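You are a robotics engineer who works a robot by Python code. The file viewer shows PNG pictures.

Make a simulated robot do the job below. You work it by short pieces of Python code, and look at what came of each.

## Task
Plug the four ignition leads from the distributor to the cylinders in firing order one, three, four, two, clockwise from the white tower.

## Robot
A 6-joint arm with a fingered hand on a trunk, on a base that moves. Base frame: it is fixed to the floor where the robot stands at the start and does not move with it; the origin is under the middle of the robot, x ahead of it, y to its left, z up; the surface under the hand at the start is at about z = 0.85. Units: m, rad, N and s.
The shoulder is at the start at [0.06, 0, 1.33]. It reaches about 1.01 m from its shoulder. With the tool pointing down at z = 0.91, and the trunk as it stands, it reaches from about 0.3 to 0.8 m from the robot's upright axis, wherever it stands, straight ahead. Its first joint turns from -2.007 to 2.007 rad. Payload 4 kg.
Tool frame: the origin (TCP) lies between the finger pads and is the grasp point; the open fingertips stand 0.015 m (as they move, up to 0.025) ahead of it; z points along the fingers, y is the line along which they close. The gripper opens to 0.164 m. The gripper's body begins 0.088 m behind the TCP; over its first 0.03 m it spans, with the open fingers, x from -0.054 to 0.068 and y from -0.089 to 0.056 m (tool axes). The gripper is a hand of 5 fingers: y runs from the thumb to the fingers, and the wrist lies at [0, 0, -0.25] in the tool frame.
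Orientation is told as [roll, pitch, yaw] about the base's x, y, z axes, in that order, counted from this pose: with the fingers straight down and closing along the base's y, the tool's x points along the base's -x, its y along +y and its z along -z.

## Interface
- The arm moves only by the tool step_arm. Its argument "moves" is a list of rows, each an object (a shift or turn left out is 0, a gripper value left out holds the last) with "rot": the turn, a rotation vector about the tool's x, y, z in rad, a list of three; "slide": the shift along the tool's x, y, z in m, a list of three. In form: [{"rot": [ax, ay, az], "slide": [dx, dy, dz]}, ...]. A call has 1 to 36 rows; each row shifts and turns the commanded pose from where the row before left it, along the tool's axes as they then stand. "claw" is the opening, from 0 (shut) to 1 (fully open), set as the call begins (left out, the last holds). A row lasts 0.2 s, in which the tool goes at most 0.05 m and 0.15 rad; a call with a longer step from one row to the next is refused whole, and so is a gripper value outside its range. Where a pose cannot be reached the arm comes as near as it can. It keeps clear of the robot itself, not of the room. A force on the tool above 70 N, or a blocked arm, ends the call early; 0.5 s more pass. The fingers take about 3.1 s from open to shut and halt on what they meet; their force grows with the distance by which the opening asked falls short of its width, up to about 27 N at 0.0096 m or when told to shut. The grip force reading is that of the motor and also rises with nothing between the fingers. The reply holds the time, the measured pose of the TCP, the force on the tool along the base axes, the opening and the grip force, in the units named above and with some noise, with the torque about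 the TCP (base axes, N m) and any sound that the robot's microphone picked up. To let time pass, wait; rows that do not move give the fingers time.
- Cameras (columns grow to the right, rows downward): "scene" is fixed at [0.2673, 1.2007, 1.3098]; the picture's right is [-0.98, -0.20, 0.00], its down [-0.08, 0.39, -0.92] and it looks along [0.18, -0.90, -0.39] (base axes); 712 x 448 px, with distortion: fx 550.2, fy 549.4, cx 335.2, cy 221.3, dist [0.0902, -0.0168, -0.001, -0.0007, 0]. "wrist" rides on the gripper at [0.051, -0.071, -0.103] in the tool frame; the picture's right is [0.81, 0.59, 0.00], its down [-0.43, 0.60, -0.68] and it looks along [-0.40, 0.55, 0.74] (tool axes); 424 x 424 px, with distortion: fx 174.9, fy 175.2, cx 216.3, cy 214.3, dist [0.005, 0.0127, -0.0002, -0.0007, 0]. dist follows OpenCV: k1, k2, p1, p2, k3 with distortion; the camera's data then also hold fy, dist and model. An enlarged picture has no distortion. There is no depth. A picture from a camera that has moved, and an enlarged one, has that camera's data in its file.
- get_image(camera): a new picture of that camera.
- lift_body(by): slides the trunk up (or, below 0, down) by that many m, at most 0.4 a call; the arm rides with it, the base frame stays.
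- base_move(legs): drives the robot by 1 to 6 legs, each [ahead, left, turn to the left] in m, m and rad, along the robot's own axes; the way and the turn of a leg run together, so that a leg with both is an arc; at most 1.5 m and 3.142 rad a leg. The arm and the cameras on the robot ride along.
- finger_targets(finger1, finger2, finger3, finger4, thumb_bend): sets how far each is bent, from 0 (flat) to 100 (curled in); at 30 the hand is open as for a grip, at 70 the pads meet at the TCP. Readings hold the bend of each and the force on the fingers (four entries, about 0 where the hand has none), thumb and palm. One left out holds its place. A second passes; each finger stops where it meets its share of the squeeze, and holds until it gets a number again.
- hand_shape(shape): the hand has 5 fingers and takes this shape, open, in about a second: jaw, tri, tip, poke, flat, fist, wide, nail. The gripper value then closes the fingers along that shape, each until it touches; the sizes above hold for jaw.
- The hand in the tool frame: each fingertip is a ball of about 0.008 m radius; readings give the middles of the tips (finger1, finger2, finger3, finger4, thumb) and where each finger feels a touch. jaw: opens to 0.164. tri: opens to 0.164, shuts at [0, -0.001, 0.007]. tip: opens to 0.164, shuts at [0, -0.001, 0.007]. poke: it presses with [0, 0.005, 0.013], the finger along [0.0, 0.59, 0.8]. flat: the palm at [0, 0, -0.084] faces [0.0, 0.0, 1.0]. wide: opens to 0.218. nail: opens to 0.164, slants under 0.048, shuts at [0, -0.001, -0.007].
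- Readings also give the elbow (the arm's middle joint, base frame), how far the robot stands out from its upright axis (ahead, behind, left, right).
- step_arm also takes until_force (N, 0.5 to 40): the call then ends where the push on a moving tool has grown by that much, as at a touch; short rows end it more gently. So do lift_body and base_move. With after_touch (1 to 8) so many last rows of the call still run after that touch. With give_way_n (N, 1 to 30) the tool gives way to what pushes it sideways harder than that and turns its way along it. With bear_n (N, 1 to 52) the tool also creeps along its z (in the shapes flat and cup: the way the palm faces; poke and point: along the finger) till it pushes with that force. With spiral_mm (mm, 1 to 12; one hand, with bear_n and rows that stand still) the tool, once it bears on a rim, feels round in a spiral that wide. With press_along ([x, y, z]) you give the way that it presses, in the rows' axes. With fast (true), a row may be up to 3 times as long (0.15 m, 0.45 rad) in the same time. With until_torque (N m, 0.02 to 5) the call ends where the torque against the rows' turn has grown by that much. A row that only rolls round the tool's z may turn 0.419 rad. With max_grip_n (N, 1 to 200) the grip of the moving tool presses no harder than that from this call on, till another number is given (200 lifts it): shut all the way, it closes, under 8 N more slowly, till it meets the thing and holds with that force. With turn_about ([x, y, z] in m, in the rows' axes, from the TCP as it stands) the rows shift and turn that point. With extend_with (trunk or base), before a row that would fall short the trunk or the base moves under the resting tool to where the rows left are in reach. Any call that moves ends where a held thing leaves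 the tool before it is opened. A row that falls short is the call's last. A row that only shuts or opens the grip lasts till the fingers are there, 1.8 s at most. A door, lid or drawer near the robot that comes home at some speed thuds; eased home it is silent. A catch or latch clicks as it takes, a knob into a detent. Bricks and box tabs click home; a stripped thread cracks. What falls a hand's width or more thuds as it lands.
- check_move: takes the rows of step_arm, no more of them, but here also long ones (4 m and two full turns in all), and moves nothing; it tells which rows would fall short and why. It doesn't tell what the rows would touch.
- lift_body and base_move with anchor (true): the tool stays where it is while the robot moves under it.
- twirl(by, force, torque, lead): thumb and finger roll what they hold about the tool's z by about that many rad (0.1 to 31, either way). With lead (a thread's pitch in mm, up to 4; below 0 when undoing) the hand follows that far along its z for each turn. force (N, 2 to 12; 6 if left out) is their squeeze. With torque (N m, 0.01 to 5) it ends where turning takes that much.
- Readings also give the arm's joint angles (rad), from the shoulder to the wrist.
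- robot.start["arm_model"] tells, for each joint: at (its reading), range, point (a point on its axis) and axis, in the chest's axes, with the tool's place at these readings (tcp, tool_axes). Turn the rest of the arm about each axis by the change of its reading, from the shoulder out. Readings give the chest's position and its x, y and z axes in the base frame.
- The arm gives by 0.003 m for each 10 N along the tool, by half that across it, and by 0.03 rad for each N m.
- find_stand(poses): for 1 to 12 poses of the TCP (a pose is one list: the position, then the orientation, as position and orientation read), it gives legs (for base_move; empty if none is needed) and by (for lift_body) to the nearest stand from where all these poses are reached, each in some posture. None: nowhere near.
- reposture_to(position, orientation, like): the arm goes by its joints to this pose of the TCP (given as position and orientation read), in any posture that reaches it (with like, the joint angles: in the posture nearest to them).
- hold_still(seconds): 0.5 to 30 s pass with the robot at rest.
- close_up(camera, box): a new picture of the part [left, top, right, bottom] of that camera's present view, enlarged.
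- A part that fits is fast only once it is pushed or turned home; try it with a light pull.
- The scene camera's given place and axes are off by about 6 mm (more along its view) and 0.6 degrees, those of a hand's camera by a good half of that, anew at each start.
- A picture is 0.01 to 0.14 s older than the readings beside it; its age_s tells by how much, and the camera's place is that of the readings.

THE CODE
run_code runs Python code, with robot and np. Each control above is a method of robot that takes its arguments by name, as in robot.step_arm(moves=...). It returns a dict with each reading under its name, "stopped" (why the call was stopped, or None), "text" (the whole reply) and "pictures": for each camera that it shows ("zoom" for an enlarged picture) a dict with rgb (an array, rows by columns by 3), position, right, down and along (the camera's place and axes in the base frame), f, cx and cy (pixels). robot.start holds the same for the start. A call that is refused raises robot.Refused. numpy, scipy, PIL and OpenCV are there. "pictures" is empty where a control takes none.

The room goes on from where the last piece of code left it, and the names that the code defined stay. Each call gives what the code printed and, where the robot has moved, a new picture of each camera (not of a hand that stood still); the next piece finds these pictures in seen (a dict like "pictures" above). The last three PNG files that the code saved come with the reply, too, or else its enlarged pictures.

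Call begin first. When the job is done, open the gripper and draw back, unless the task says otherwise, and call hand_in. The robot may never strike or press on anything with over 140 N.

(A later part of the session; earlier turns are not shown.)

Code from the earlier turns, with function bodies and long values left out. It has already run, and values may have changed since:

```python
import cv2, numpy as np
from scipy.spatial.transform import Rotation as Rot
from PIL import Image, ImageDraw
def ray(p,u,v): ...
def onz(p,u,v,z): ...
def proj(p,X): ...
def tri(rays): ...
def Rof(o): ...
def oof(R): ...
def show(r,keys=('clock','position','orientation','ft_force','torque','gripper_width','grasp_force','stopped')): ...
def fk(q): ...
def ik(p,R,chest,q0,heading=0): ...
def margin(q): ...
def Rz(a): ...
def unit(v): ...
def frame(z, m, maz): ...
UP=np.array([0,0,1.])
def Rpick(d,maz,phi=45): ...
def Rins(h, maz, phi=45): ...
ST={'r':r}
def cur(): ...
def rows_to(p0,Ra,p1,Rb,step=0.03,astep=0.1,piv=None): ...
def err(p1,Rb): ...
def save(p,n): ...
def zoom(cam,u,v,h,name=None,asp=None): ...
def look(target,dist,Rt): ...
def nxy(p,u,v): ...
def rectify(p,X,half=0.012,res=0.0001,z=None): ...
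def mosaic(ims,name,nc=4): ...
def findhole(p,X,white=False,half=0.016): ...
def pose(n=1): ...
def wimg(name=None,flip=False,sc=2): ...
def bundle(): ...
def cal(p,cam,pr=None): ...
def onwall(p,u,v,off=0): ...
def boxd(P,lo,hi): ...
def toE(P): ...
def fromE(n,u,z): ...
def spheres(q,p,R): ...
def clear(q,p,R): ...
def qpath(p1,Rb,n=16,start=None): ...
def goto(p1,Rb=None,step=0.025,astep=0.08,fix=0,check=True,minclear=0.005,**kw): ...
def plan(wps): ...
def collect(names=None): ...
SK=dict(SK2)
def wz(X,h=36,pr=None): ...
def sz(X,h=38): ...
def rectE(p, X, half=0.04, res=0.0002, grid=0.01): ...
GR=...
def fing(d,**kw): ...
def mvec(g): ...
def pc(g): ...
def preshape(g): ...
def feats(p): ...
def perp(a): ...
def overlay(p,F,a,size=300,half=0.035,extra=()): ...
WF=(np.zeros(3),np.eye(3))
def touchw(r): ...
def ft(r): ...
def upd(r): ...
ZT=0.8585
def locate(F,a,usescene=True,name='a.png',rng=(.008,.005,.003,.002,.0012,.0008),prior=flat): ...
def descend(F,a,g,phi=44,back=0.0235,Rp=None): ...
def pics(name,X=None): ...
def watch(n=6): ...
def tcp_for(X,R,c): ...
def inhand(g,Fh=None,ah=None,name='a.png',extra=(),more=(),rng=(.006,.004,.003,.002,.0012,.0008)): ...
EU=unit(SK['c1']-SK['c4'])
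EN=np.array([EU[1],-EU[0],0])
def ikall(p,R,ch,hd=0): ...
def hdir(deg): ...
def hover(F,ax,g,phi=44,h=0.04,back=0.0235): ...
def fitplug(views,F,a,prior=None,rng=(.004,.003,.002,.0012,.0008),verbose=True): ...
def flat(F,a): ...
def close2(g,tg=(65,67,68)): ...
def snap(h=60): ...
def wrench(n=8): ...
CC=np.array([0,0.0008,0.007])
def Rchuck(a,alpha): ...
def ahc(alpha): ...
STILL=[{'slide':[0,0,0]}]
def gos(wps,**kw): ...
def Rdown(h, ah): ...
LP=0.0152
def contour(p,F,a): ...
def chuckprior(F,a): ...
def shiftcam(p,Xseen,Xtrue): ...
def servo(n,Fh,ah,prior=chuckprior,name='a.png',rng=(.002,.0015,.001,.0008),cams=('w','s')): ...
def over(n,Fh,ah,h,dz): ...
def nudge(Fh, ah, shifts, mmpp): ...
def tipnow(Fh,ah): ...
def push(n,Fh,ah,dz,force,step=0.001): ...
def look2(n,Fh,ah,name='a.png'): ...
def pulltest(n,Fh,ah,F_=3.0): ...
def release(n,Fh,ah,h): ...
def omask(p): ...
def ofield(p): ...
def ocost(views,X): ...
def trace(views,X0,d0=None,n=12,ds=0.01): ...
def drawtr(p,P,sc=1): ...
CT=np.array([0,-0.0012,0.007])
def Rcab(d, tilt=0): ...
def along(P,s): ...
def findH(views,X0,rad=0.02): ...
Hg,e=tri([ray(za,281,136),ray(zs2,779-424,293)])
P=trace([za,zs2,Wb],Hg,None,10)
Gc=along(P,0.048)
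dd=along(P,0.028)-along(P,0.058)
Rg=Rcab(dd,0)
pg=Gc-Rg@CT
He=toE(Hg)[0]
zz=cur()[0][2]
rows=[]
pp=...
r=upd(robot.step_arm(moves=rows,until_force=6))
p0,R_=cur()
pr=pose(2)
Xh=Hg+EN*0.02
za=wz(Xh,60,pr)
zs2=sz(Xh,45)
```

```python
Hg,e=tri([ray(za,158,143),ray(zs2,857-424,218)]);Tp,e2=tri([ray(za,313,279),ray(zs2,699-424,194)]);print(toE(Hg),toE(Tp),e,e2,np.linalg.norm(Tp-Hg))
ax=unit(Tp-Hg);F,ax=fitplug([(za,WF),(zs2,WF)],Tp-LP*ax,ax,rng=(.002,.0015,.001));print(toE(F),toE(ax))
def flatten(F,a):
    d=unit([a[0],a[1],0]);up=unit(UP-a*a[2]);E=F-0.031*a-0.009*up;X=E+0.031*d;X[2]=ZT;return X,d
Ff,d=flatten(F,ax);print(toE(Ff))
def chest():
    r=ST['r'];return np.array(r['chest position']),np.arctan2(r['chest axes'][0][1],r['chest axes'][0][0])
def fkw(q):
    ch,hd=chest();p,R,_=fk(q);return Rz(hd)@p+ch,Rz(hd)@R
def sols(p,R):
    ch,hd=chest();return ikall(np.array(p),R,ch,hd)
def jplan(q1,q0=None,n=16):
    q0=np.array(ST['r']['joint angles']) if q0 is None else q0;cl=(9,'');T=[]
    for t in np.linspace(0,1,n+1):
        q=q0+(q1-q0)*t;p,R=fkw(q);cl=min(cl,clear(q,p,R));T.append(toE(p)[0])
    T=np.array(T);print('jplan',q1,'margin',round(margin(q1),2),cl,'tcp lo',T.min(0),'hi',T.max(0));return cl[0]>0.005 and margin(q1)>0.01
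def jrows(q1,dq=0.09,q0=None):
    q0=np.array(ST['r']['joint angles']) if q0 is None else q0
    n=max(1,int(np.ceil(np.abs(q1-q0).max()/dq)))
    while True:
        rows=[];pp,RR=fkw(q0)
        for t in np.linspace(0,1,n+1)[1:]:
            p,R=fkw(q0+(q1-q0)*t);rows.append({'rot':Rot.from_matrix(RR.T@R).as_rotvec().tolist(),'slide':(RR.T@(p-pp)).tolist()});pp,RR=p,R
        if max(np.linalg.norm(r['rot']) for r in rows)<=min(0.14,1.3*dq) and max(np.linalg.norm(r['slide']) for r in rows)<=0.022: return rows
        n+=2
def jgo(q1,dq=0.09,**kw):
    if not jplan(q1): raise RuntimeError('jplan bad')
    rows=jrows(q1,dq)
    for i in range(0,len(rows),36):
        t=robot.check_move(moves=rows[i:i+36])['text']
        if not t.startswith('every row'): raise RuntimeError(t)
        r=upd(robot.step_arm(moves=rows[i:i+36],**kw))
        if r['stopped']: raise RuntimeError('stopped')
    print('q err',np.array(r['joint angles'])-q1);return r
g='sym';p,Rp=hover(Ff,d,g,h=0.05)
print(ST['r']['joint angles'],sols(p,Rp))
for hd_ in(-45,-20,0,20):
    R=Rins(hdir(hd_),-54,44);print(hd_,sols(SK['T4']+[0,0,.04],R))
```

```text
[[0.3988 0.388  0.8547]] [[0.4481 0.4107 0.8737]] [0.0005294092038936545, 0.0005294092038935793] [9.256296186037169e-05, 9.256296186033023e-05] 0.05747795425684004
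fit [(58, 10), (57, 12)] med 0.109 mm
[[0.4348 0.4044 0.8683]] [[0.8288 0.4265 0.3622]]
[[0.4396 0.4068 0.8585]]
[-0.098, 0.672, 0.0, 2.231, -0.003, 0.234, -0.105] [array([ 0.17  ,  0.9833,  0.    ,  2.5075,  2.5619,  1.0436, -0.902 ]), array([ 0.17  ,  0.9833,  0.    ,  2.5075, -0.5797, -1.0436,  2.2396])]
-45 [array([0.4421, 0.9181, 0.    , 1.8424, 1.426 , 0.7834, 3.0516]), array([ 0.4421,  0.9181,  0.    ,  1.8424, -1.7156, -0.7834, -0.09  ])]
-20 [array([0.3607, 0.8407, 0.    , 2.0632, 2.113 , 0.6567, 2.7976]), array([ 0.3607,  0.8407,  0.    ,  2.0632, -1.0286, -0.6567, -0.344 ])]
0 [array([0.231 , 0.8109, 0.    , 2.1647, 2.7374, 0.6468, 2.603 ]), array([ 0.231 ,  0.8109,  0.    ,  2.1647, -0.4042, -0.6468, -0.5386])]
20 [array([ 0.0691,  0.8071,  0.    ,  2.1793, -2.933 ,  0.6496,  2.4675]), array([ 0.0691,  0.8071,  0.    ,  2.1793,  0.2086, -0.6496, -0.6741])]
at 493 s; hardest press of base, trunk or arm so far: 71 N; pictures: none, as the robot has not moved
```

```python
p0,R_=cur();goto(fromE(.40,.44,.96),R_)
r=upd(robot.step_arm(moves=STILL*3,claw=0.3,max_grip_n=200));preshape(g)
r=upd(robot.lift_body(by=0.07));print(r['chest position'],r['position'],r['joint angles'])
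p,Rp=hover(Ff,d,g,h=0.07);s=sols(p,Rp);print(s,sols(*hover(Ff,d,g,h=0.0))[1])
jgo(s[1]);print(err(p,Rp))
p,Rp=hover(Ff,d,g,h=0.04);goto(p,Rp,fix=1)
F,ax=locate(F,ax,prior=None,rng=(.004,.003,.002,.001))
```

```text
fingers F 0.0 bend [52.0, 60.0, 100.0, 60.0, 52.0] ff [0.0, 0.0, 0.1, 0.0, 0.1, 0.0] tips [[43.0, -13.5, 7.6], [17.0, 23.5, 6.8], [11.9, -16.7, -47.3], [-27.7, -8.3, 6.7], [0.4, -44.8, 7.4]]
[-0.0363, 0.3787, 1.3969] [0.3556, 0.477, 1.0323] [-0.295, 0.583, 0.0, 2.356, -0.009, 0.199, 0.096]
[array([ 0.1677,  1.1501,  0.    ,  2.4004,  2.5813,  1.0943, -0.9379]), array([ 0.1677,  1.1501,  0.    ,  2.4004, -0.5603, -1.0943,  2.2037])] [ 0.168   1.3673  0.      2.2236 -0.55   -1.1286  2.1798]
jplan [ 0.1677  1.1501  0.      2.4004 -0.5603 -1.0943  2.2037] margin 0.17 (0.119, 'palm-table') tcp lo [0.3995 0.3863 0.9365] hi [0.4312 0.4385 1.0326]
q err [-0.0057 -0.0031  0.      0.0026  0.0033  0.0013  0.0093]
(array([-0.0004,  0.0017,  0.0004]), array([ 0.0023,  0.0063, -0.0049]))
fit [(55, 10), (57, 10)] med 0.044 mm
plug [0.3938 0.4443 0.8684] [[0.4345 0.4046 0.8684]] [0.7825 0.5065 0.3621]
at 516 s; hardest press of base, trunk or arm so far: 71 N; pictures: scene, wrist, a.png
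```

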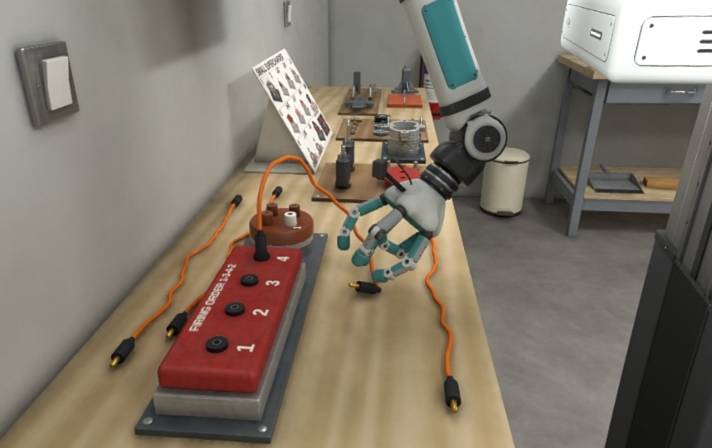

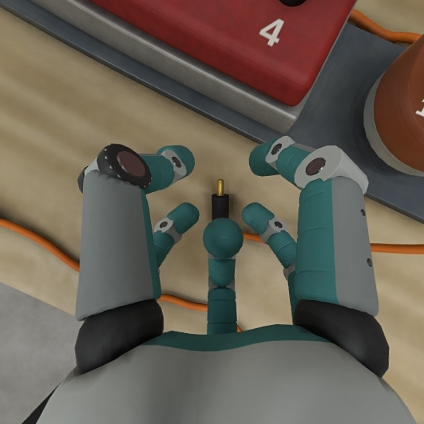

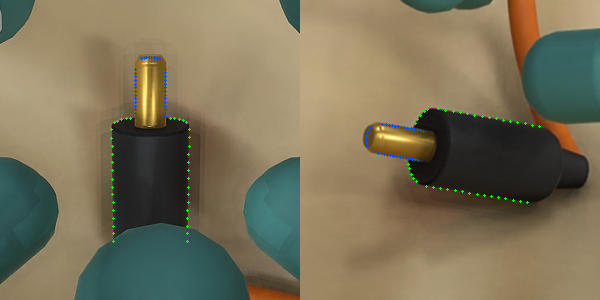

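```python
Ff,d=flatten(F,ax)
r=fing({0:66,4:66,1:61.5,3:61.5});r=fing({0:66,4:66,1:61.5,3:61.5})
def descend(F,a,g,phi=44,back=0.0225,Rp=None,force=3.0):
    d=unit([a[0],a[1],0])
    if Rp is None: Rp=Rpick(d,GR[g]['maz'],phi)
    Pp=F-d*back;Pp[2]=0.861;p=Pp-Rp@pc(g)
    goto(p+[0,0,.022],Rp,step=0.01,fix=1,minclear=-0.001)
    r=goto(p+[0,0,-.001],Rp,step=0.002,until_force=force,check=False);r=upd(robot.hold_still(seconds=0.5))
    print('down err',err(p,Rp),r['mean force'],r['finger forces']);return r
r=descend(Ff,d,g)
pics('a.png');
```

```text
down err (array([-0.0001, -0.0015, -0.0006]), array([0.0003, 0.0028, 0.0016])) [0.05, 0.1, 0.18] [0.1, 0.1, 0.1, 0.0, 0.1, 0.0]
at 524 s; hardest press of base, trunk or arm so far: 71 N; pictures: scene, wrist, a.png
```

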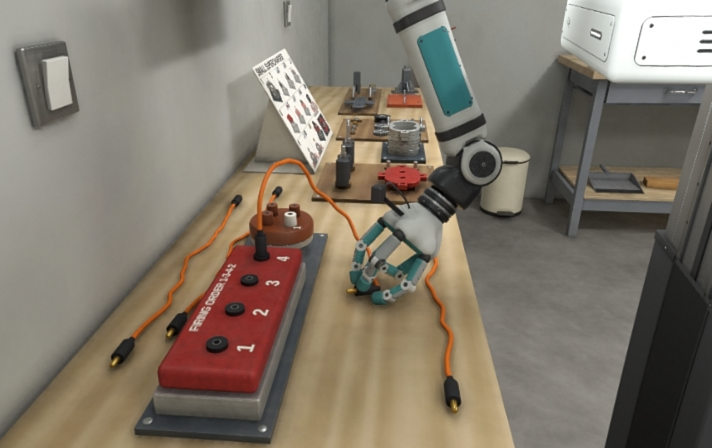

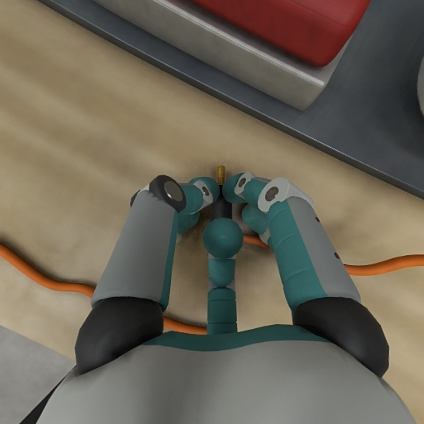

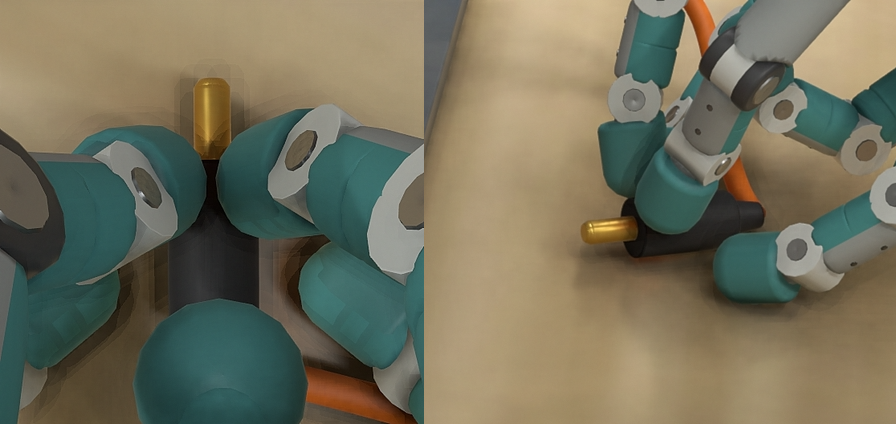

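```python
p0,R_=cur();goto(p0-d*0.0045+[0,0,-.0005],R_,step=0.0015)
close2(g)
p0,R_=cur();goto(p0+[0,0,.012],R_,step=0.003)
r=fing({0:58,4:58});r=upd(robot.hold_still(seconds=2));ft(r)
Fh,ah,V=inhand(g,name='a.png')
```

```text
fingers F 8.3 bend [66.0, 65.0, 100.0, 66.0, 66.0] ff [0.0, 8.8, 0.1, 8.0, 0.0, 0.0] tips [[15.9, -4.9, 7.3], [8.5, 12.0, 9.8], [11.9, -16.7, -47.3], [-12.6, -4.7, 7.6], [0.4, -15.7, 6.3]]
[None, [0.0054, 0.0077, 0.0083], None, [-0.0095, -0.0008, 0.0081], None]
fingers F 8.0 bend [57.0, 67.0, 100.0, 65.0, 57.0] ff [0.1, 7.8, 0.0, 7.8, 0.0, 0.0] tips [[32.6, -11.7, 6.0], [8.3, 10.4, 7.7], [11.9, -16.7, -47.3], [-15.0, -5.6, 9.1], [0.2, -33.6, 6.5]]
fit [(35, 10), (41, 8)] med 0.062 mm
Fh(m,n,z) [0.0069 0.0003 0.02  ] tilt from z 52.7 skew 3.9 world axis [0.8683 0.4827 0.1142] tip [0.4056 0.4508 0.8728]
at 538 s; hardest press of base, trunk or arm so far: 71 N; pictures: scene, wrist, a.png
```

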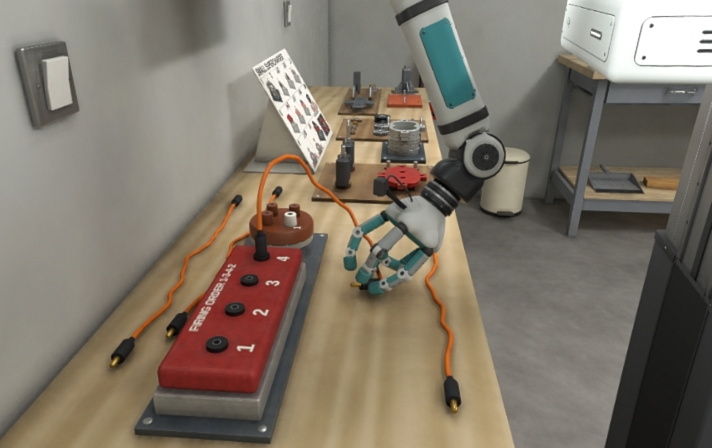

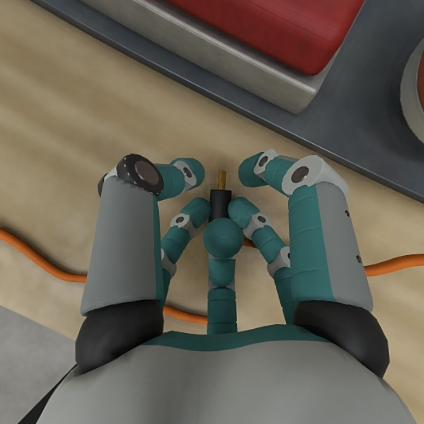

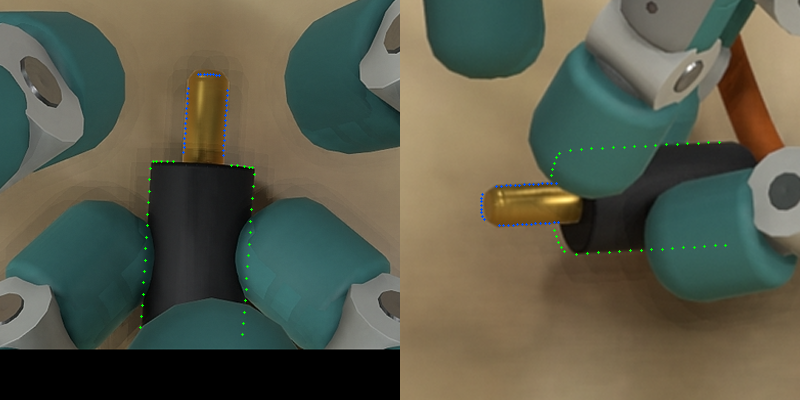

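```python
def Rpin(h,ah,g):
    # plug axis straight down, hand (major side) toward h
    h=unit([h[0],h[1],0]);ah=unit(ah);t=unit(-np.array([0,0,1.])+ah*ah[2])
    A=np.stack([ah,t,np.cross(ah,t)],1);B=np.stack([-UP,h,np.cross(-UP,h)],1);return B@A.T
p0,R_=cur();gos([(p0+[0,0,.06],R_)],step=0.01)
Ri=Rpin(hdir(-15),ah,g);p=fromE(.44,.36,1.0)
s=sols(p,Ri);print(s,ST['r']['joint angles'])
q1=s[1];q0=np.array(ST['r']['joint angles'])
jgo(0.5*(q0+q1),dq=0.07);ft(ST['r']);save(cal(robot.get_image(camera='scene')['pictures']['scene'],'scene'),'a.png')
jgo(q1,dq=0.07);ft(ST['r'])
Fh,ah,V=inhand(g,Fh,ah,name='b.png',rng=(.003,.002,.001))
```

```text
[0.3758 0.433  0.9406] [ 0.179   1.1455  0.      2.4076 -0.5723 -1.0904  2.1976] {'margin': 0.16, 'err': 0.0, 'jump': 0.01, 'wmin': 1.09, 'clear': (0.063, 'palm-table')}
[array([0.2283, 1.0538, 0.    , 2.4994, 2.6562, 1.2752, 2.1907]), array([ 0.2283,  1.0538,  0.    ,  2.4994, -0.4854, -1.2752, -0.9509])] [0.185, 1.148, 0.0, 2.412, -0.578, -1.098, 2.192]
jplan [ 0.2067  1.1009  0.      2.4557 -0.5317 -1.1866  0.6206] margin 0.11 (0.12, 'palm-table') tcp lo [0.413  0.3786 0.9413] hi [0.428  0.3953 0.97  ]
q err [ 0.0043  0.0041  0.     -0.0017  0.0047 -0.0074 -0.0076]
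fingers F 7.6 bend [57.0, 67.0, 100.0, 65.0, 57.0] ff [0.0, 7.8, 0.1, 8.1, 0.0, 0.1] tips [[32.6, -11.7, 6.0], [8.3, 10.4, 7.7], [11.9, -16.7, -47.3], [-15.0, -5.6, 9.1], [0.2, -33.6, 6.5]]
jplan [ 0.2283  1.0538  0.      2.4994 -0.4854 -1.2752 -0.9509] margin 0.07 (0.115, 'cam-table') tcp lo [0.4288 0.3599 0.9697] hi [0.4401 0.3761 1.    ]
q err [ 0.0017  0.0002  0.     -0.0014 -0.0066  0.0032  0.0049]
fingers F 8.4 bend [57.0, 67.0, 100.0, 65.0, 57.0] ff [0.0, 8.0, 0.1, 8.1, 0.0, 0.1] tips [[32.6, -11.7, 6.0], [8.3, 10.4, 7.7], [11.9, -16.7, -47.3], [-15.0, -5.6, 9.1], [0.2, -33.6, 6.5]]
fit [(42, 10), (29, 8)] med 0.158 mm
Fh(m,n,z) [0.0073 0.     0.0192] tilt from z 51.4 skew 3.2 world axis [ 0.0203  0.0019 -0.9998] tip [0.4155 0.4033 0.9668]
at 552 s; hardest press of base, trunk or arm so far: 71 N; pictures: scene, wrist, a.png, b.png
```

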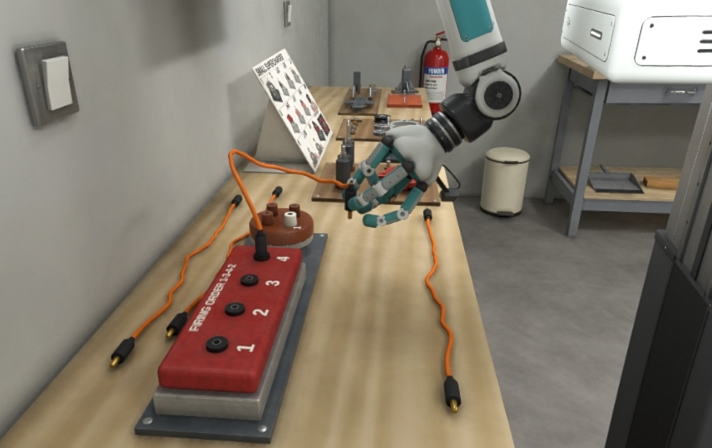

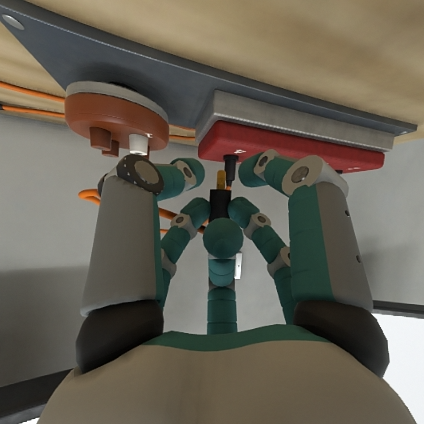

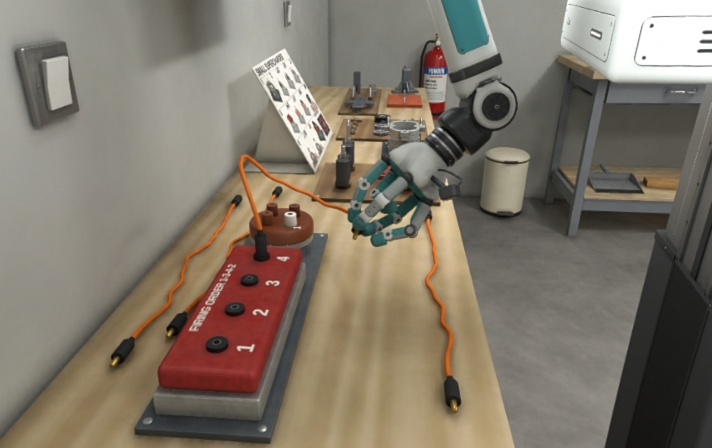

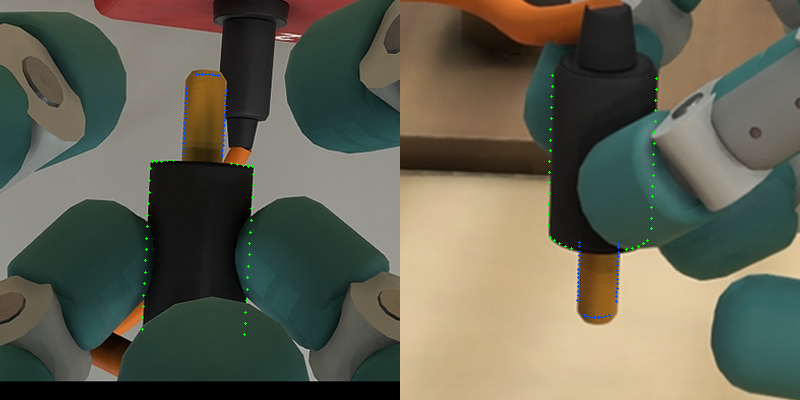

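```python
r=fing({0:64.5,4:64.5});r=upd(robot.hold_still(seconds=2));ft(r)
def overp(n,Fh,ah,h,dz,g='sym'):
    R=Rpin(h,ah,g);return SK[n]+[0,0,dz]-R@(Fh+LP*ah),R
h=hdir(-35);p1,R1=overp('T4',Fh,ah,h,0.035)
gos([(fromE(.48,.25,1.01),R1),(p1,R1),overp('T4',Fh,ah,h,0.010)],step=0.012,astep=0.05);ft(ST['r'])
Fh0,ah0=Fh.copy(),ah.copy()
def keep(F0,a0,s=0.0008,sa=0.03): return lambda F,a: np.r_[((F-0.017*a)-(F0-0.017*a0))/s,(a-a0)/sa]
Fh,ah,e=servo('T4',Fh,ah,prior=keep(Fh0,ah0))
```

```text
fingers F 7.5 bend [64.0, 66.0, 100.0, 67.0, 64.0] ff [0.0, 7.0, 0.0, 7.3, 0.0, 0.0] tips [[19.3, -5.7, 6.0], [9.1, 12.6, 7.0], [11.9, -16.7, -47.3], [-13.8, -4.8, 7.1], [0.8, -19.9, 6.0]]
[0.4539 0.2948 1.01  ] [ 0.6299  0.9522  0.      2.182  -1.3523 -0.8961 -0.6913] {'margin': 0.08, 'err': 0.0, 'jump': 0.06, 'wmin': 0.9, 'clear': (0.119, 'cam-table')}
[0.5693 0.2962 1.0065] [ 0.4732  1.0223  0.      1.8951 -1.3737 -0.8333 -0.4181] {'margin': 0.4, 'err': 0.0, 'jump': 0.02, 'wmin': 0.83, 'clear': (0.076, 'cam-dist')}
[0.5693 0.2962 0.9815] [ 0.4733  1.0897  0.      1.8521 -1.3522 -0.8384 -0.4502] {'margin': 0.58, 'err': 0.0, 'jump': 0.0, 'wmin': 0.83, 'clear': (0.061, 'palm-dist')}
fingers F 7.2 bend [64.0, 66.0, 100.0, 67.0, 64.0] ff [0.0, 7.0, 0.0, 7.2, 0.0, 0.0] tips [[19.3, -5.7, 6.0], [9.1, 12.6, 7.0], [11.9, -16.7, -47.3], [-13.8, -4.8, 7.1], [0.8, -19.9, 6.0]]
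w hole 0.8 [1.1 1.8 0. ]
s hole 0.91 [0. 0. 0.]
fit [(18, 1), (18, 5)] med 0.04 mm
Fh [ 0.0044 -0.005   0.0181] ah [ 0.5044 -0.6029  0.6182] tip-hole mm [-0.5886  0.8202 10.4817] axis [ 0.0006 -0.0131 -0.9999]
at 563 s; hardest press of base, trunk or arm so far: 71 N; pictures: scene, wrist, a.png
```

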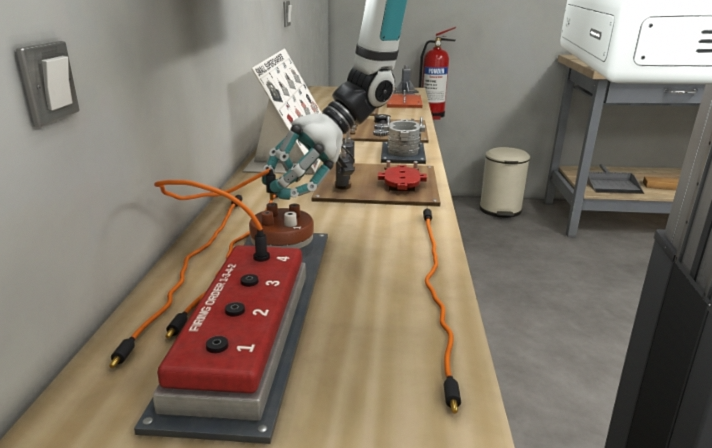

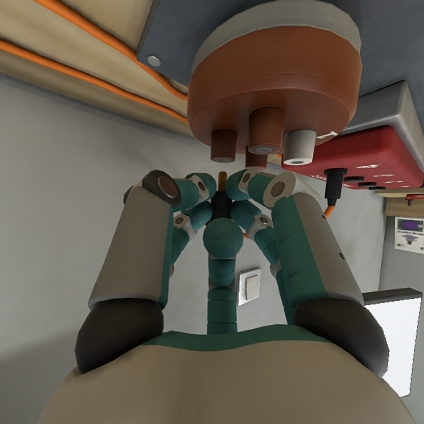

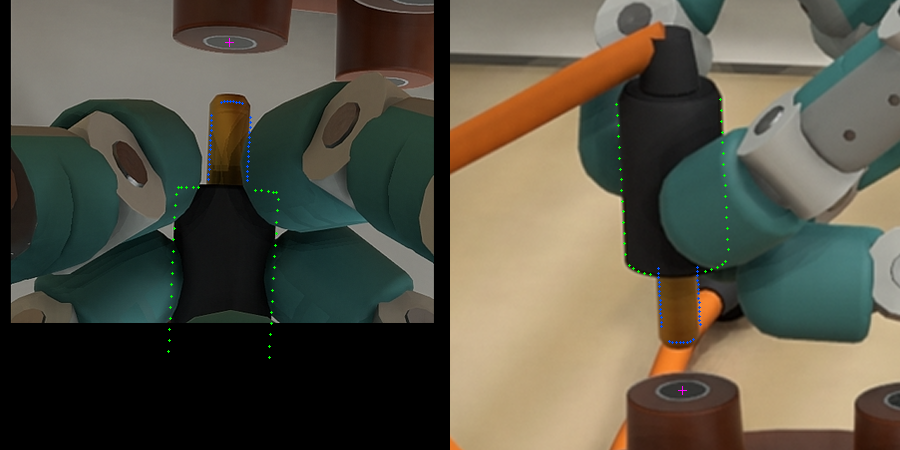

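```python
h=hdir(0);gos([overp('T4',Fh,ah,h,0.022)],step=0.01,astep=0.05)
r=fing({0:62,4:62});r=upd(robot.hold_still(seconds=2));ft(r)
goto(*overp('T4',Fh,ah,h,0.006),step=0.004,fix=1)
Fh,ah,e=servo('T4',Fh,ah,prior=keep(Fh,ah))
```

```text
[0.5676 0.3016 0.9922] [ 0.2551  1.0164  0.      2.1208 -0.3615 -0.8991 -0.6954] {'margin': 0.44, 'err': 0.0, 'jump': 0.06, 'wmin': 0.83, 'clear': (0.06, 'cam-dist')}
fingers F 7.3 bend [62.0, 66.0, 100.0, 66.0, 62.0] ff [0.0, 7.2, 0.0, 7.3, 0.1, 0.0] tips [[23.0, -8.0, 5.9], [9.7, 10.5, 8.6], [11.9, -16.7, -47.3], [-12.6, -5.0, 7.6], [-0.3, -24.1, 6.5]]
w hole 0.32 [-3.  -1.3  0. ]
s hole 0.75 [0. 0. 0.]
fit [(26, 6), (11, 4)] med 0.076 mm
Fh [ 0.0042 -0.0054  0.0201] ah [ 0.4715 -0.6152  0.6319] tip-hole mm [ 1.8064 -2.5202  4.5712] axis [ 0.018  -0.0265 -0.9995]
at 574 s; hardest press of base, trunk or arm so far: 71 N; pictures: scene, wrist, a.png
```

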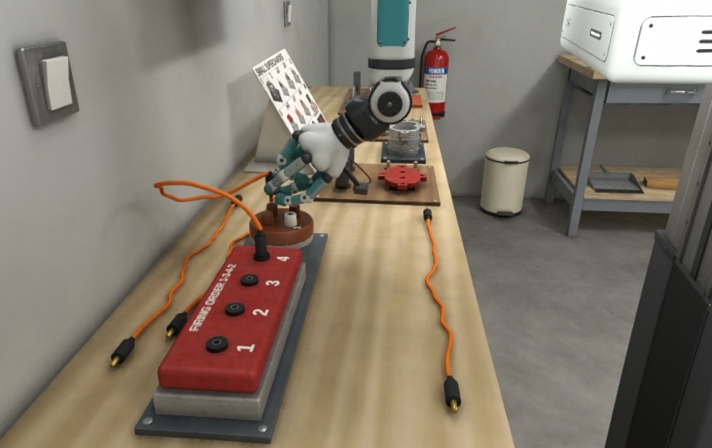

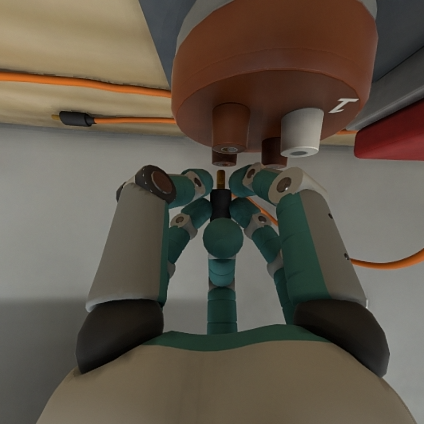

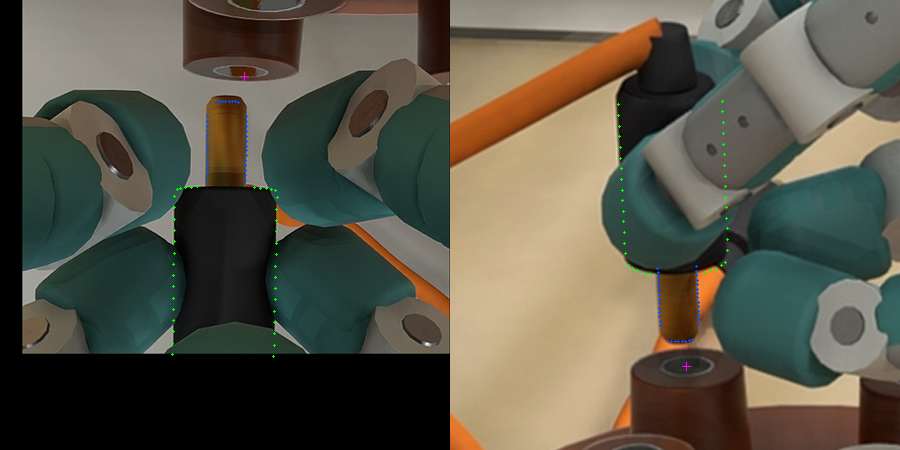

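```python
def rel(dX,n=2,**kw):
    p,R=cur();return upd(robot.step_arm(moves=[{'slide':(R.T@np.array(dX)/n).tolist()}]*n,**kw))
rel(-EN*0.0015+EU*0.0023+[0,0,-.001])
Fh,ah,e=servo('T4',Fh,ah,prior=keep(Fh,ah))
if np.hypot(*e[:2])<0.0014:
    push('T4',Fh,ah,-0.009,3.5);look2('T4',Fh,ah,'b.png')
```

```text
w hole 0.27 [-2.5 -0.2  0. ]
s hole 0.68 [-0.1  0.1  0. ]
fit [(25, 1), (12, 8)] med 0.051 mm
Fh [ 0.0041 -0.0053  0.0188] ah [ 0.4715 -0.6162  0.6309] tip-hole mm [-0.3381  0.6979  4.5338] axis [ 0.0168 -0.0272 -0.9995]
tip-hole mm [-0.3  0.7 -2.6] F [-0.3, -0.32, 0.31] ff [0.1, 7.3, 0.1, 7.7, 0.0, 0.1]
at 579 s; hardest press of base, trunk or arm so far: 71 N; pictures: scene, wrist, a.png, b.png
```

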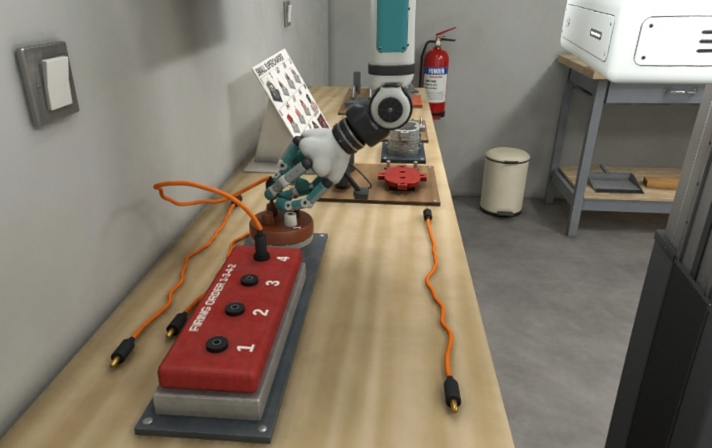

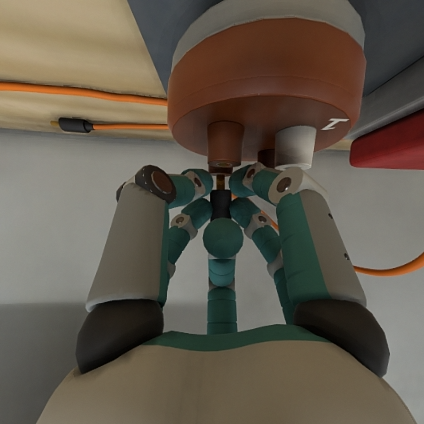

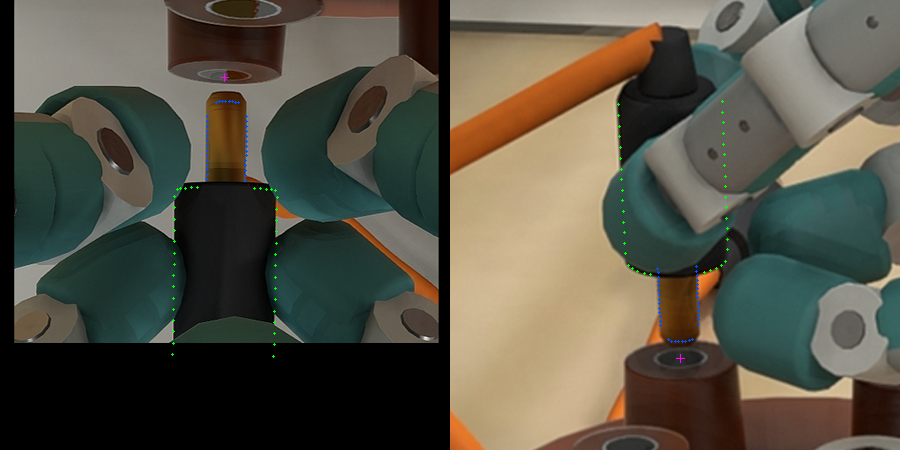

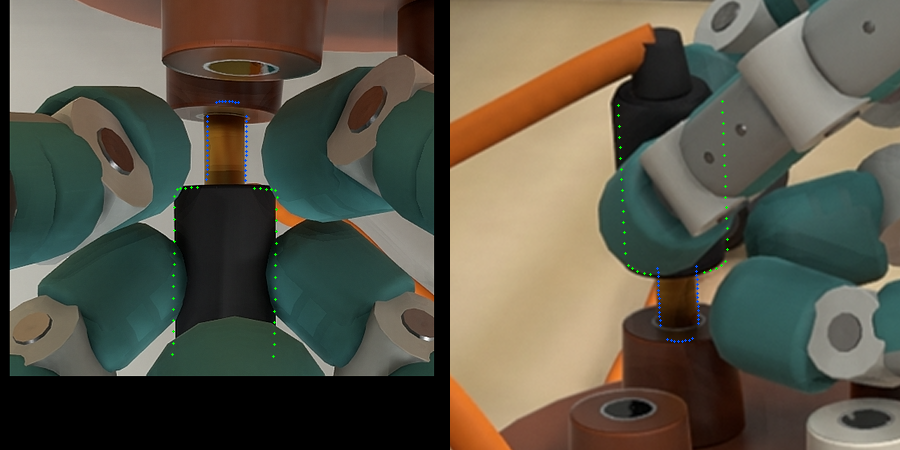

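```python
for i in range(9):
    r=push('T4',Fh,ah,-0.002,10)
    if r['mean force'][2]>7 or min(r['finger forces'][1],r['finger forces'][3])<4: break
look2('T4',Fh,ah)
```

```text
tip-hole mm [-1.   2.9 -3.6] F [-1.1, -0.27, 3.71] ff [0.1, 7.8, 0.0, 8.7, 0.0, 0.0]
tip-hole mm [-0.8  2.2 -6.6] F [0.66, -2.06, 5.39] ff [1.9, 6.6, 0.1, 7.6, 0.0, 0.0]
tip-hole mm [-1.4 -0.1 -9.8] F [-0.19, -1.87, 5.55] ff [2.4, 1.9, 0.1, 2.1, 0.0, 0.0]
at 584 s; hardest press of base, trunk or arm so far: 71 N; pictures: scene, wrist, a.png
```

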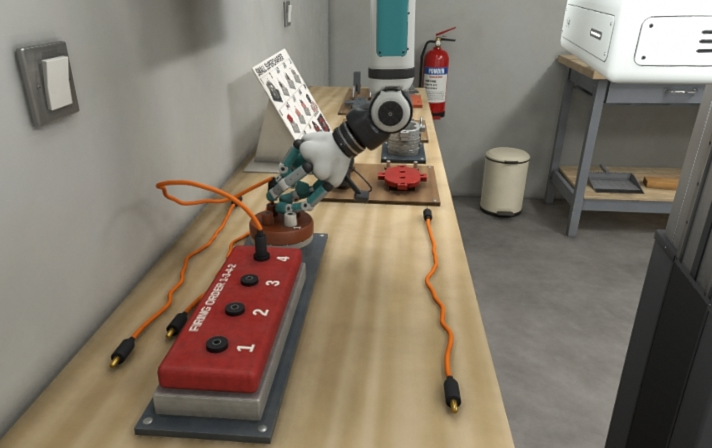

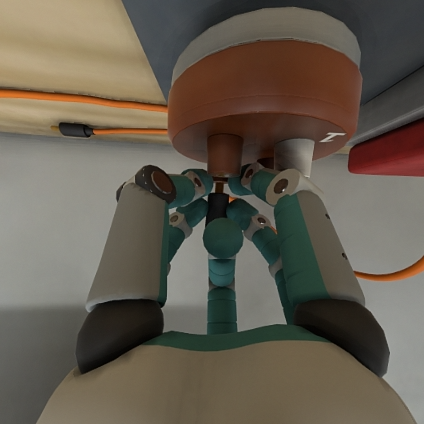

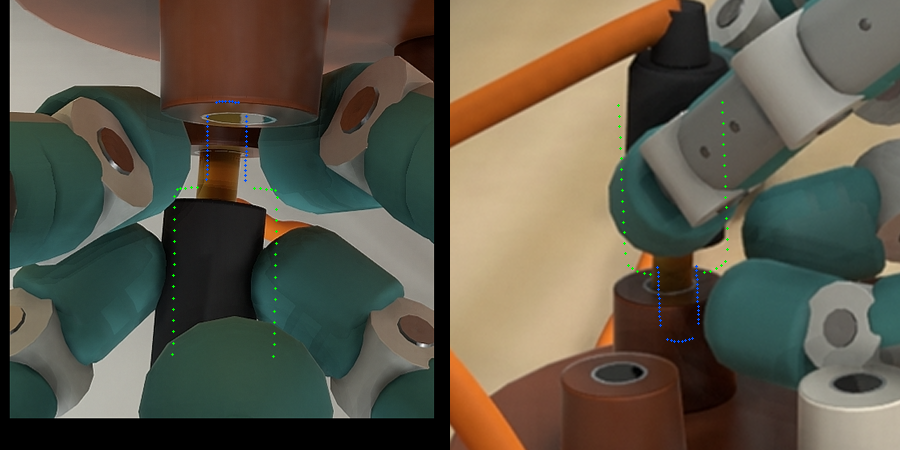

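```python
r=fing({1:60,3:60});ft(r)
p0,R_=cur();goto(p0+[0,0,.012]-EN*0.003,R_,step=0.003)
p0,R_=cur();goto(p0+[0,0,.02]-EN*0.05,R_,step=0.008)
pr=pose(2);X=SK['T4']+[0,0,.008];a=wz(X+[0,0,.01],45,pr);b=sz(X+[0,0,.01],38)
Ft,at=fitplug([(a,WF),(b,WF)],X,-UP,rng=(.003,.002,.001));print((Ft-SK['T4'])*1000,at)
mosaic([overlay(v,Ft,at,450,0.045) for v in (a,b)],'a.png',2)
```

```text
fingers F 2.3 bend [61.0, 61.0, 100.0, 60.0, 62.0] ff [4.9, 0.0, 0.0, 0.0, 0.0, 0.1] tips [[23.8, -8.8, 8.2], [16.4, 23.0, 5.6], [11.9, -16.7, -47.3], [-25.2, -12.6, 7.5], [-0.3, -24.1, 6.5]]
fit [(22, 10), (21, 10)] med 0.083 mm
[-1.0405 -0.7003  9.6985] [ 0.0548  0.0405 -0.9977]
at 589 s; hardest press of base, trunk or arm so far: 71 N; pictures: scene, wrist, a.png
```

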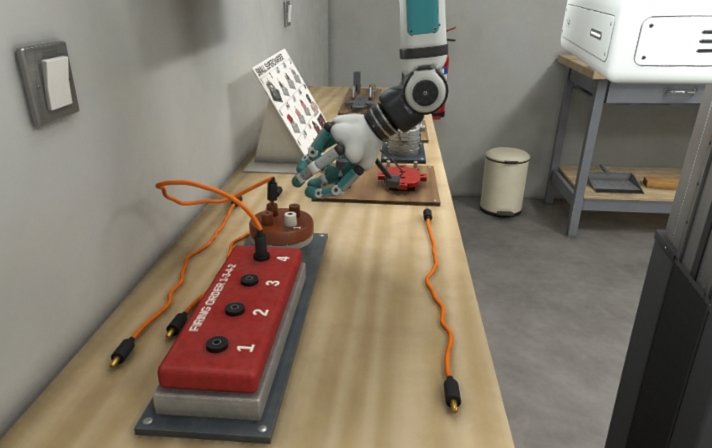

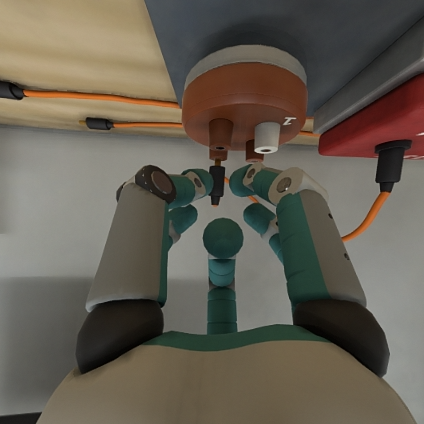

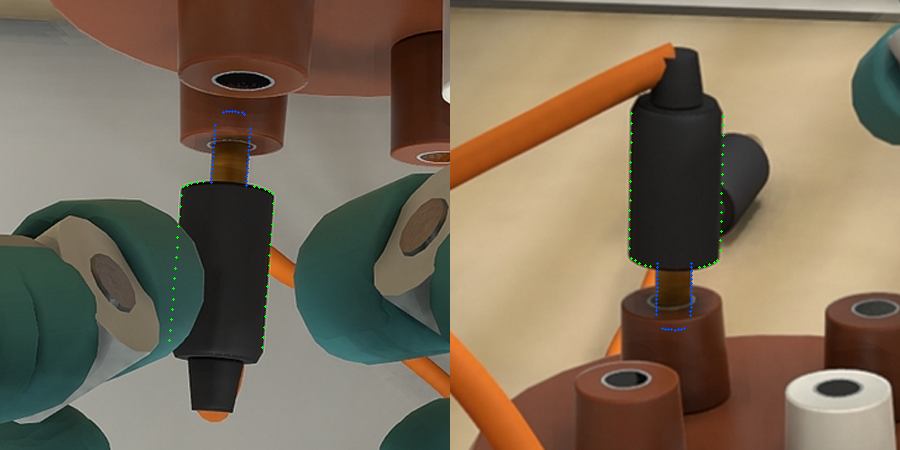

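```python
Hg=Ft-0.0425*at;Wb=cal(wimg(),'wrist',pr);b2=sz(Hg+EN*0.03,50)
P=trace([Wb,a,b2],Hg,None,5);print(toE(P));cd=P[-1]-P[0];print('cable azimuth from +N toward +U',np.degrees(np.arctan2(cd@EU,cd@EN)))
p0,R_=cur();gos([(p0+[0,0,.035],R_)])
def tojaw(claw=0.3):
    r=fing({i:45 for i in range(5) if ST['r']['bend'][i]<80})
    for k in range(3):
        if max(r['bend'])>50: r=fing({i:45 for i in range(5)})
    r=upd(robot.hand_shape(shape='jaw'));r=upd(robot.step_arm(moves=STILL*10,claw=claw));ft(r)
for hd_ in(-45,-30,-15):
    R=Rdown(hdir(hd_),ahc(28));p=Ft+[0,0,.07]-R@(CC+0.019*ahc(28));s=sols(p,R);print(hd_,s,clear(s[1],p,R))
print(ST['r']['joint angles'])
```

```text
[[0.6003 0.244  0.9907]
 [0.6093 0.2479 0.9887]
 [0.6167 0.2529 0.9841]
 [0.624  0.2588 0.9806]
 [0.6313 0.2647 0.9772]
 [0.6383 0.2714 0.9749]]
cable azimuth from +N toward +U 35.8071082508827
[0.5125 0.2981 1.0295] [ 0.3104  0.8861  0.      2.3216 -0.3967 -0.9622 -0.723 ] {'margin': 0.24, 'err': 0.0, 'jump': 0.01, 'wmin': 0.96, 'clear': (0.098, 'palm-dist')}
-45 [array([ 0.3298,  0.8326,  0.    ,  1.8366,  1.0385,  0.5362, -2.1491]), array([ 0.3298,  0.8326,  0.    ,  1.8366, -2.1031, -0.5362,  0.9925])] (0.008, 'arm-panel')
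-30 [array([ 0.2991,  0.7919,  0.    ,  1.9322,  1.306 ,  0.3991, -2.1525]), array([ 0.2991,  0.7919,  0.    ,  1.9322, -1.8356, -0.3991,  0.9891])] (0.027, 'arm-panel')
-15 [array([ 0.2505,  0.7619,  0.    ,  2.0051,  1.6891,  0.2766, -2.2546]), array([ 0.2505,  0.7619,  0.    ,  2.0051, -1.4525, -0.2766,  0.887 ])] (0.039, 'arm-panel')
[0.311, 0.89, 0.0, 2.32, -0.398, -0.965, -0.723]
at 590 s; hardest press of base, trunk or arm so far: 71 N; pictures: scene, wrist, 845_zoom.png
```

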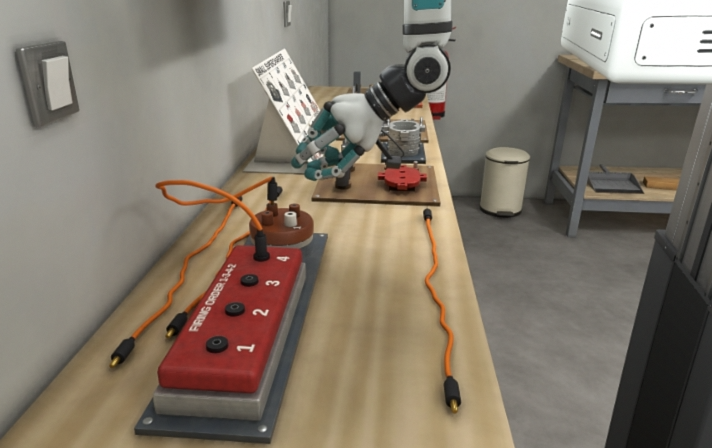

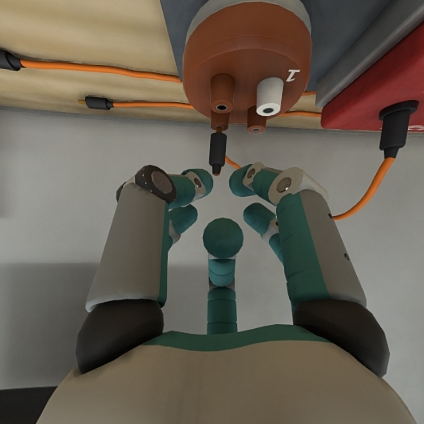

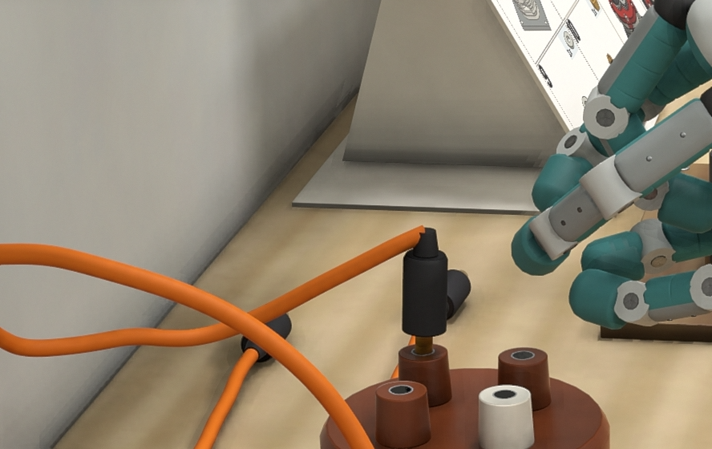

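```python
tojaw(0.33)
h=hdir(-33);al=26;ah=ahc(al);Fh=CC+0.019*ah;Rg=Rdown(h,ah);pg=Ft-Rg@Fh
pa=pg+h*0.06+[0,0,.04];s=sols(pa,Rg);jgo(s[1],dq=0.08)
gos([(pg+h*0.05+[0,0,.03],Rg),(pg+[0,0,.026],Rg)],step=0.008,until_force=4)
pr=pose(2);a=wz(Ft+[0,0,.02],50,pr);b=sz(Ft+[0,0,.025],38)
mosaic([overlay(v,Ft,at,450,0.05,extra=[pr[0]+pr[1]@CC]) for v in (a,b)],'a.png',2)
```

```text
jaw F 0.0 bend [57.0, 57.0, 57.0, 57.0, 57.0] ff [0.0, 0.1, 0.0, 0.1, 0.1, 0.0] tips [[32.8, -10.8, 5.8], [19.6, 28.6, 7.2], [-21.1, 28.0, 6.6], [-33.4, -11.4, 5.4], [0.4, -34.9, 5.2]]
jplan [ 0.402   0.8298  0.      1.9762 -1.8313 -0.4115  0.8153] margin 0.59 (0.071, 'arm-panel') tcp lo [0.5386 0.2109 1.0125] hi [0.5543 0.2877 1.0288]
q err [ 0.005  -0.0008  0.      0.0028  0.0093 -0.0035 -0.0143]
[0.5345 0.2685 1.0033] [ 0.3794  0.8638  0.      1.9488 -1.7989 -0.4026  0.8034] {'margin': 0.59, 'err': 0.0, 'jump': 0.01, 'wmin': 0.4, 'clear': (0.066, 'arm-panel')}
[0.5736 0.2996 0.9993] [ 0.2897  0.9068  0.      1.8564 -1.8486 -0.3848  0.9484] {'margin': 0.62, 'err': 0.0, 'jump': 0.01, 'wmin': 0.38, 'clear': (0.029, 'arm-panel')}
at 609 s; hardest press of base, trunk or arm so far: 71 N; pictures: scene, wrist, a.png
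```

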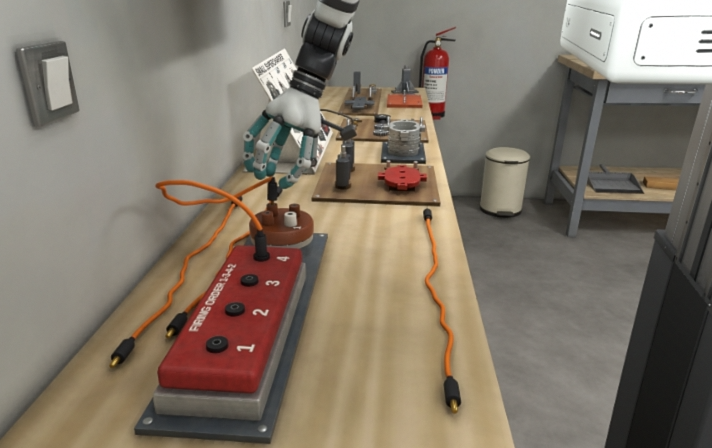

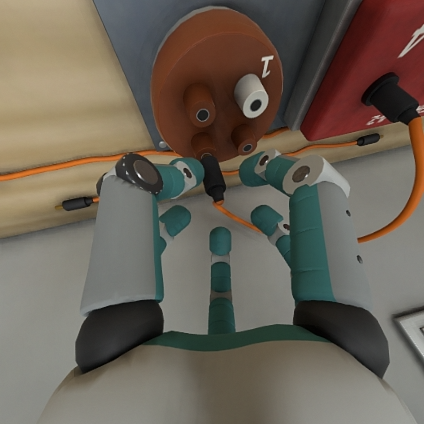

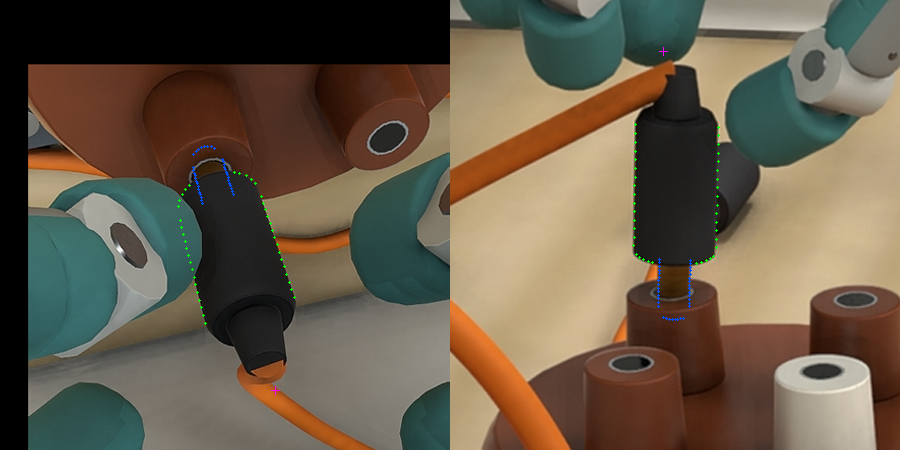

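```python
pg=SK['T4']+[0,0,Ft[2]-SK['T4'][2]+0.001]-Rg@Fh+[-.0007,-.0004,0]
r=goto(pg,Rg,step=0.004,until_force=4,check=False);pose(1);print(err(pg,Rg),ST['r']['finger forces'])
r=upd(robot.step_arm(moves=STILL*6,claw=0.18));r=upd(robot.step_arm(moves=STILL*10,claw=0.0,max_grip_n=10));r=upd(robot.hold_still(seconds=1));ft(r);print(r['mean force'],r['torque'])
look2('T4',Fh,ah,'a.png')
push('T4',Fh,ah,-0.003,8)
r=upd(robot.step_arm(moves=STILL*6,claw=0.0,max_grip_n=200));r=upd(robot.hold_still(seconds=1));ft(r);print(r['mean force'],r['torque'])
```

```text
(array([ 0.0003, -0.0001, -0.0006]), array([-0.0006,  0.012 , -0.0019])) [0.0, 0.0, 0.0, 0.0, 0.1, 0.1]
STOPPED: stopped in row 4: the held thing left the tool; the commanded pose is now the measured one
jaw F 9.9 bend [67.0, 66.0, 67.0, 67.0, 66.0] ff [9.8, 8.8, 8.8, 10.1, 10.2, 0.0] tips [[14.0, -4.3, 6.8], [10.1, 12.1, 7.2], [-8.7, 9.7, 7.3], [-11.9, -4.4, 6.7], [0.1, -15.1, 7.5]]
[-0.1, -1.27, -0.05] [-0.07, 0.05, -0.04]
tip-hole mm [-1.1 -1.1 -5.6] F [-0.73, -1.68, 4.84] ff [10.0, 9.3, 8.9, 10.6, 10.5, 0.0]
jaw F 27.3 bend [67.0, 67.0, 67.0, 68.0, 66.0] ff [25.1, 23.1, 21.5, 26.0, 25.4, 0.0] tips [[13.5, -2.8, 6.2], [8.4, 11.1, 7.6], [-8.3, 10.5, 7.6], [-11.4, -4.3, 5.6], [0.1, -13.9, 5.8]]
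[-0.69, -2.63, 2.81] [-0.08, 0.01, 0.0]
at 621 s; hardest press of base, trunk or arm so far: 71 N; pictures: scene, wrist, a.png
```

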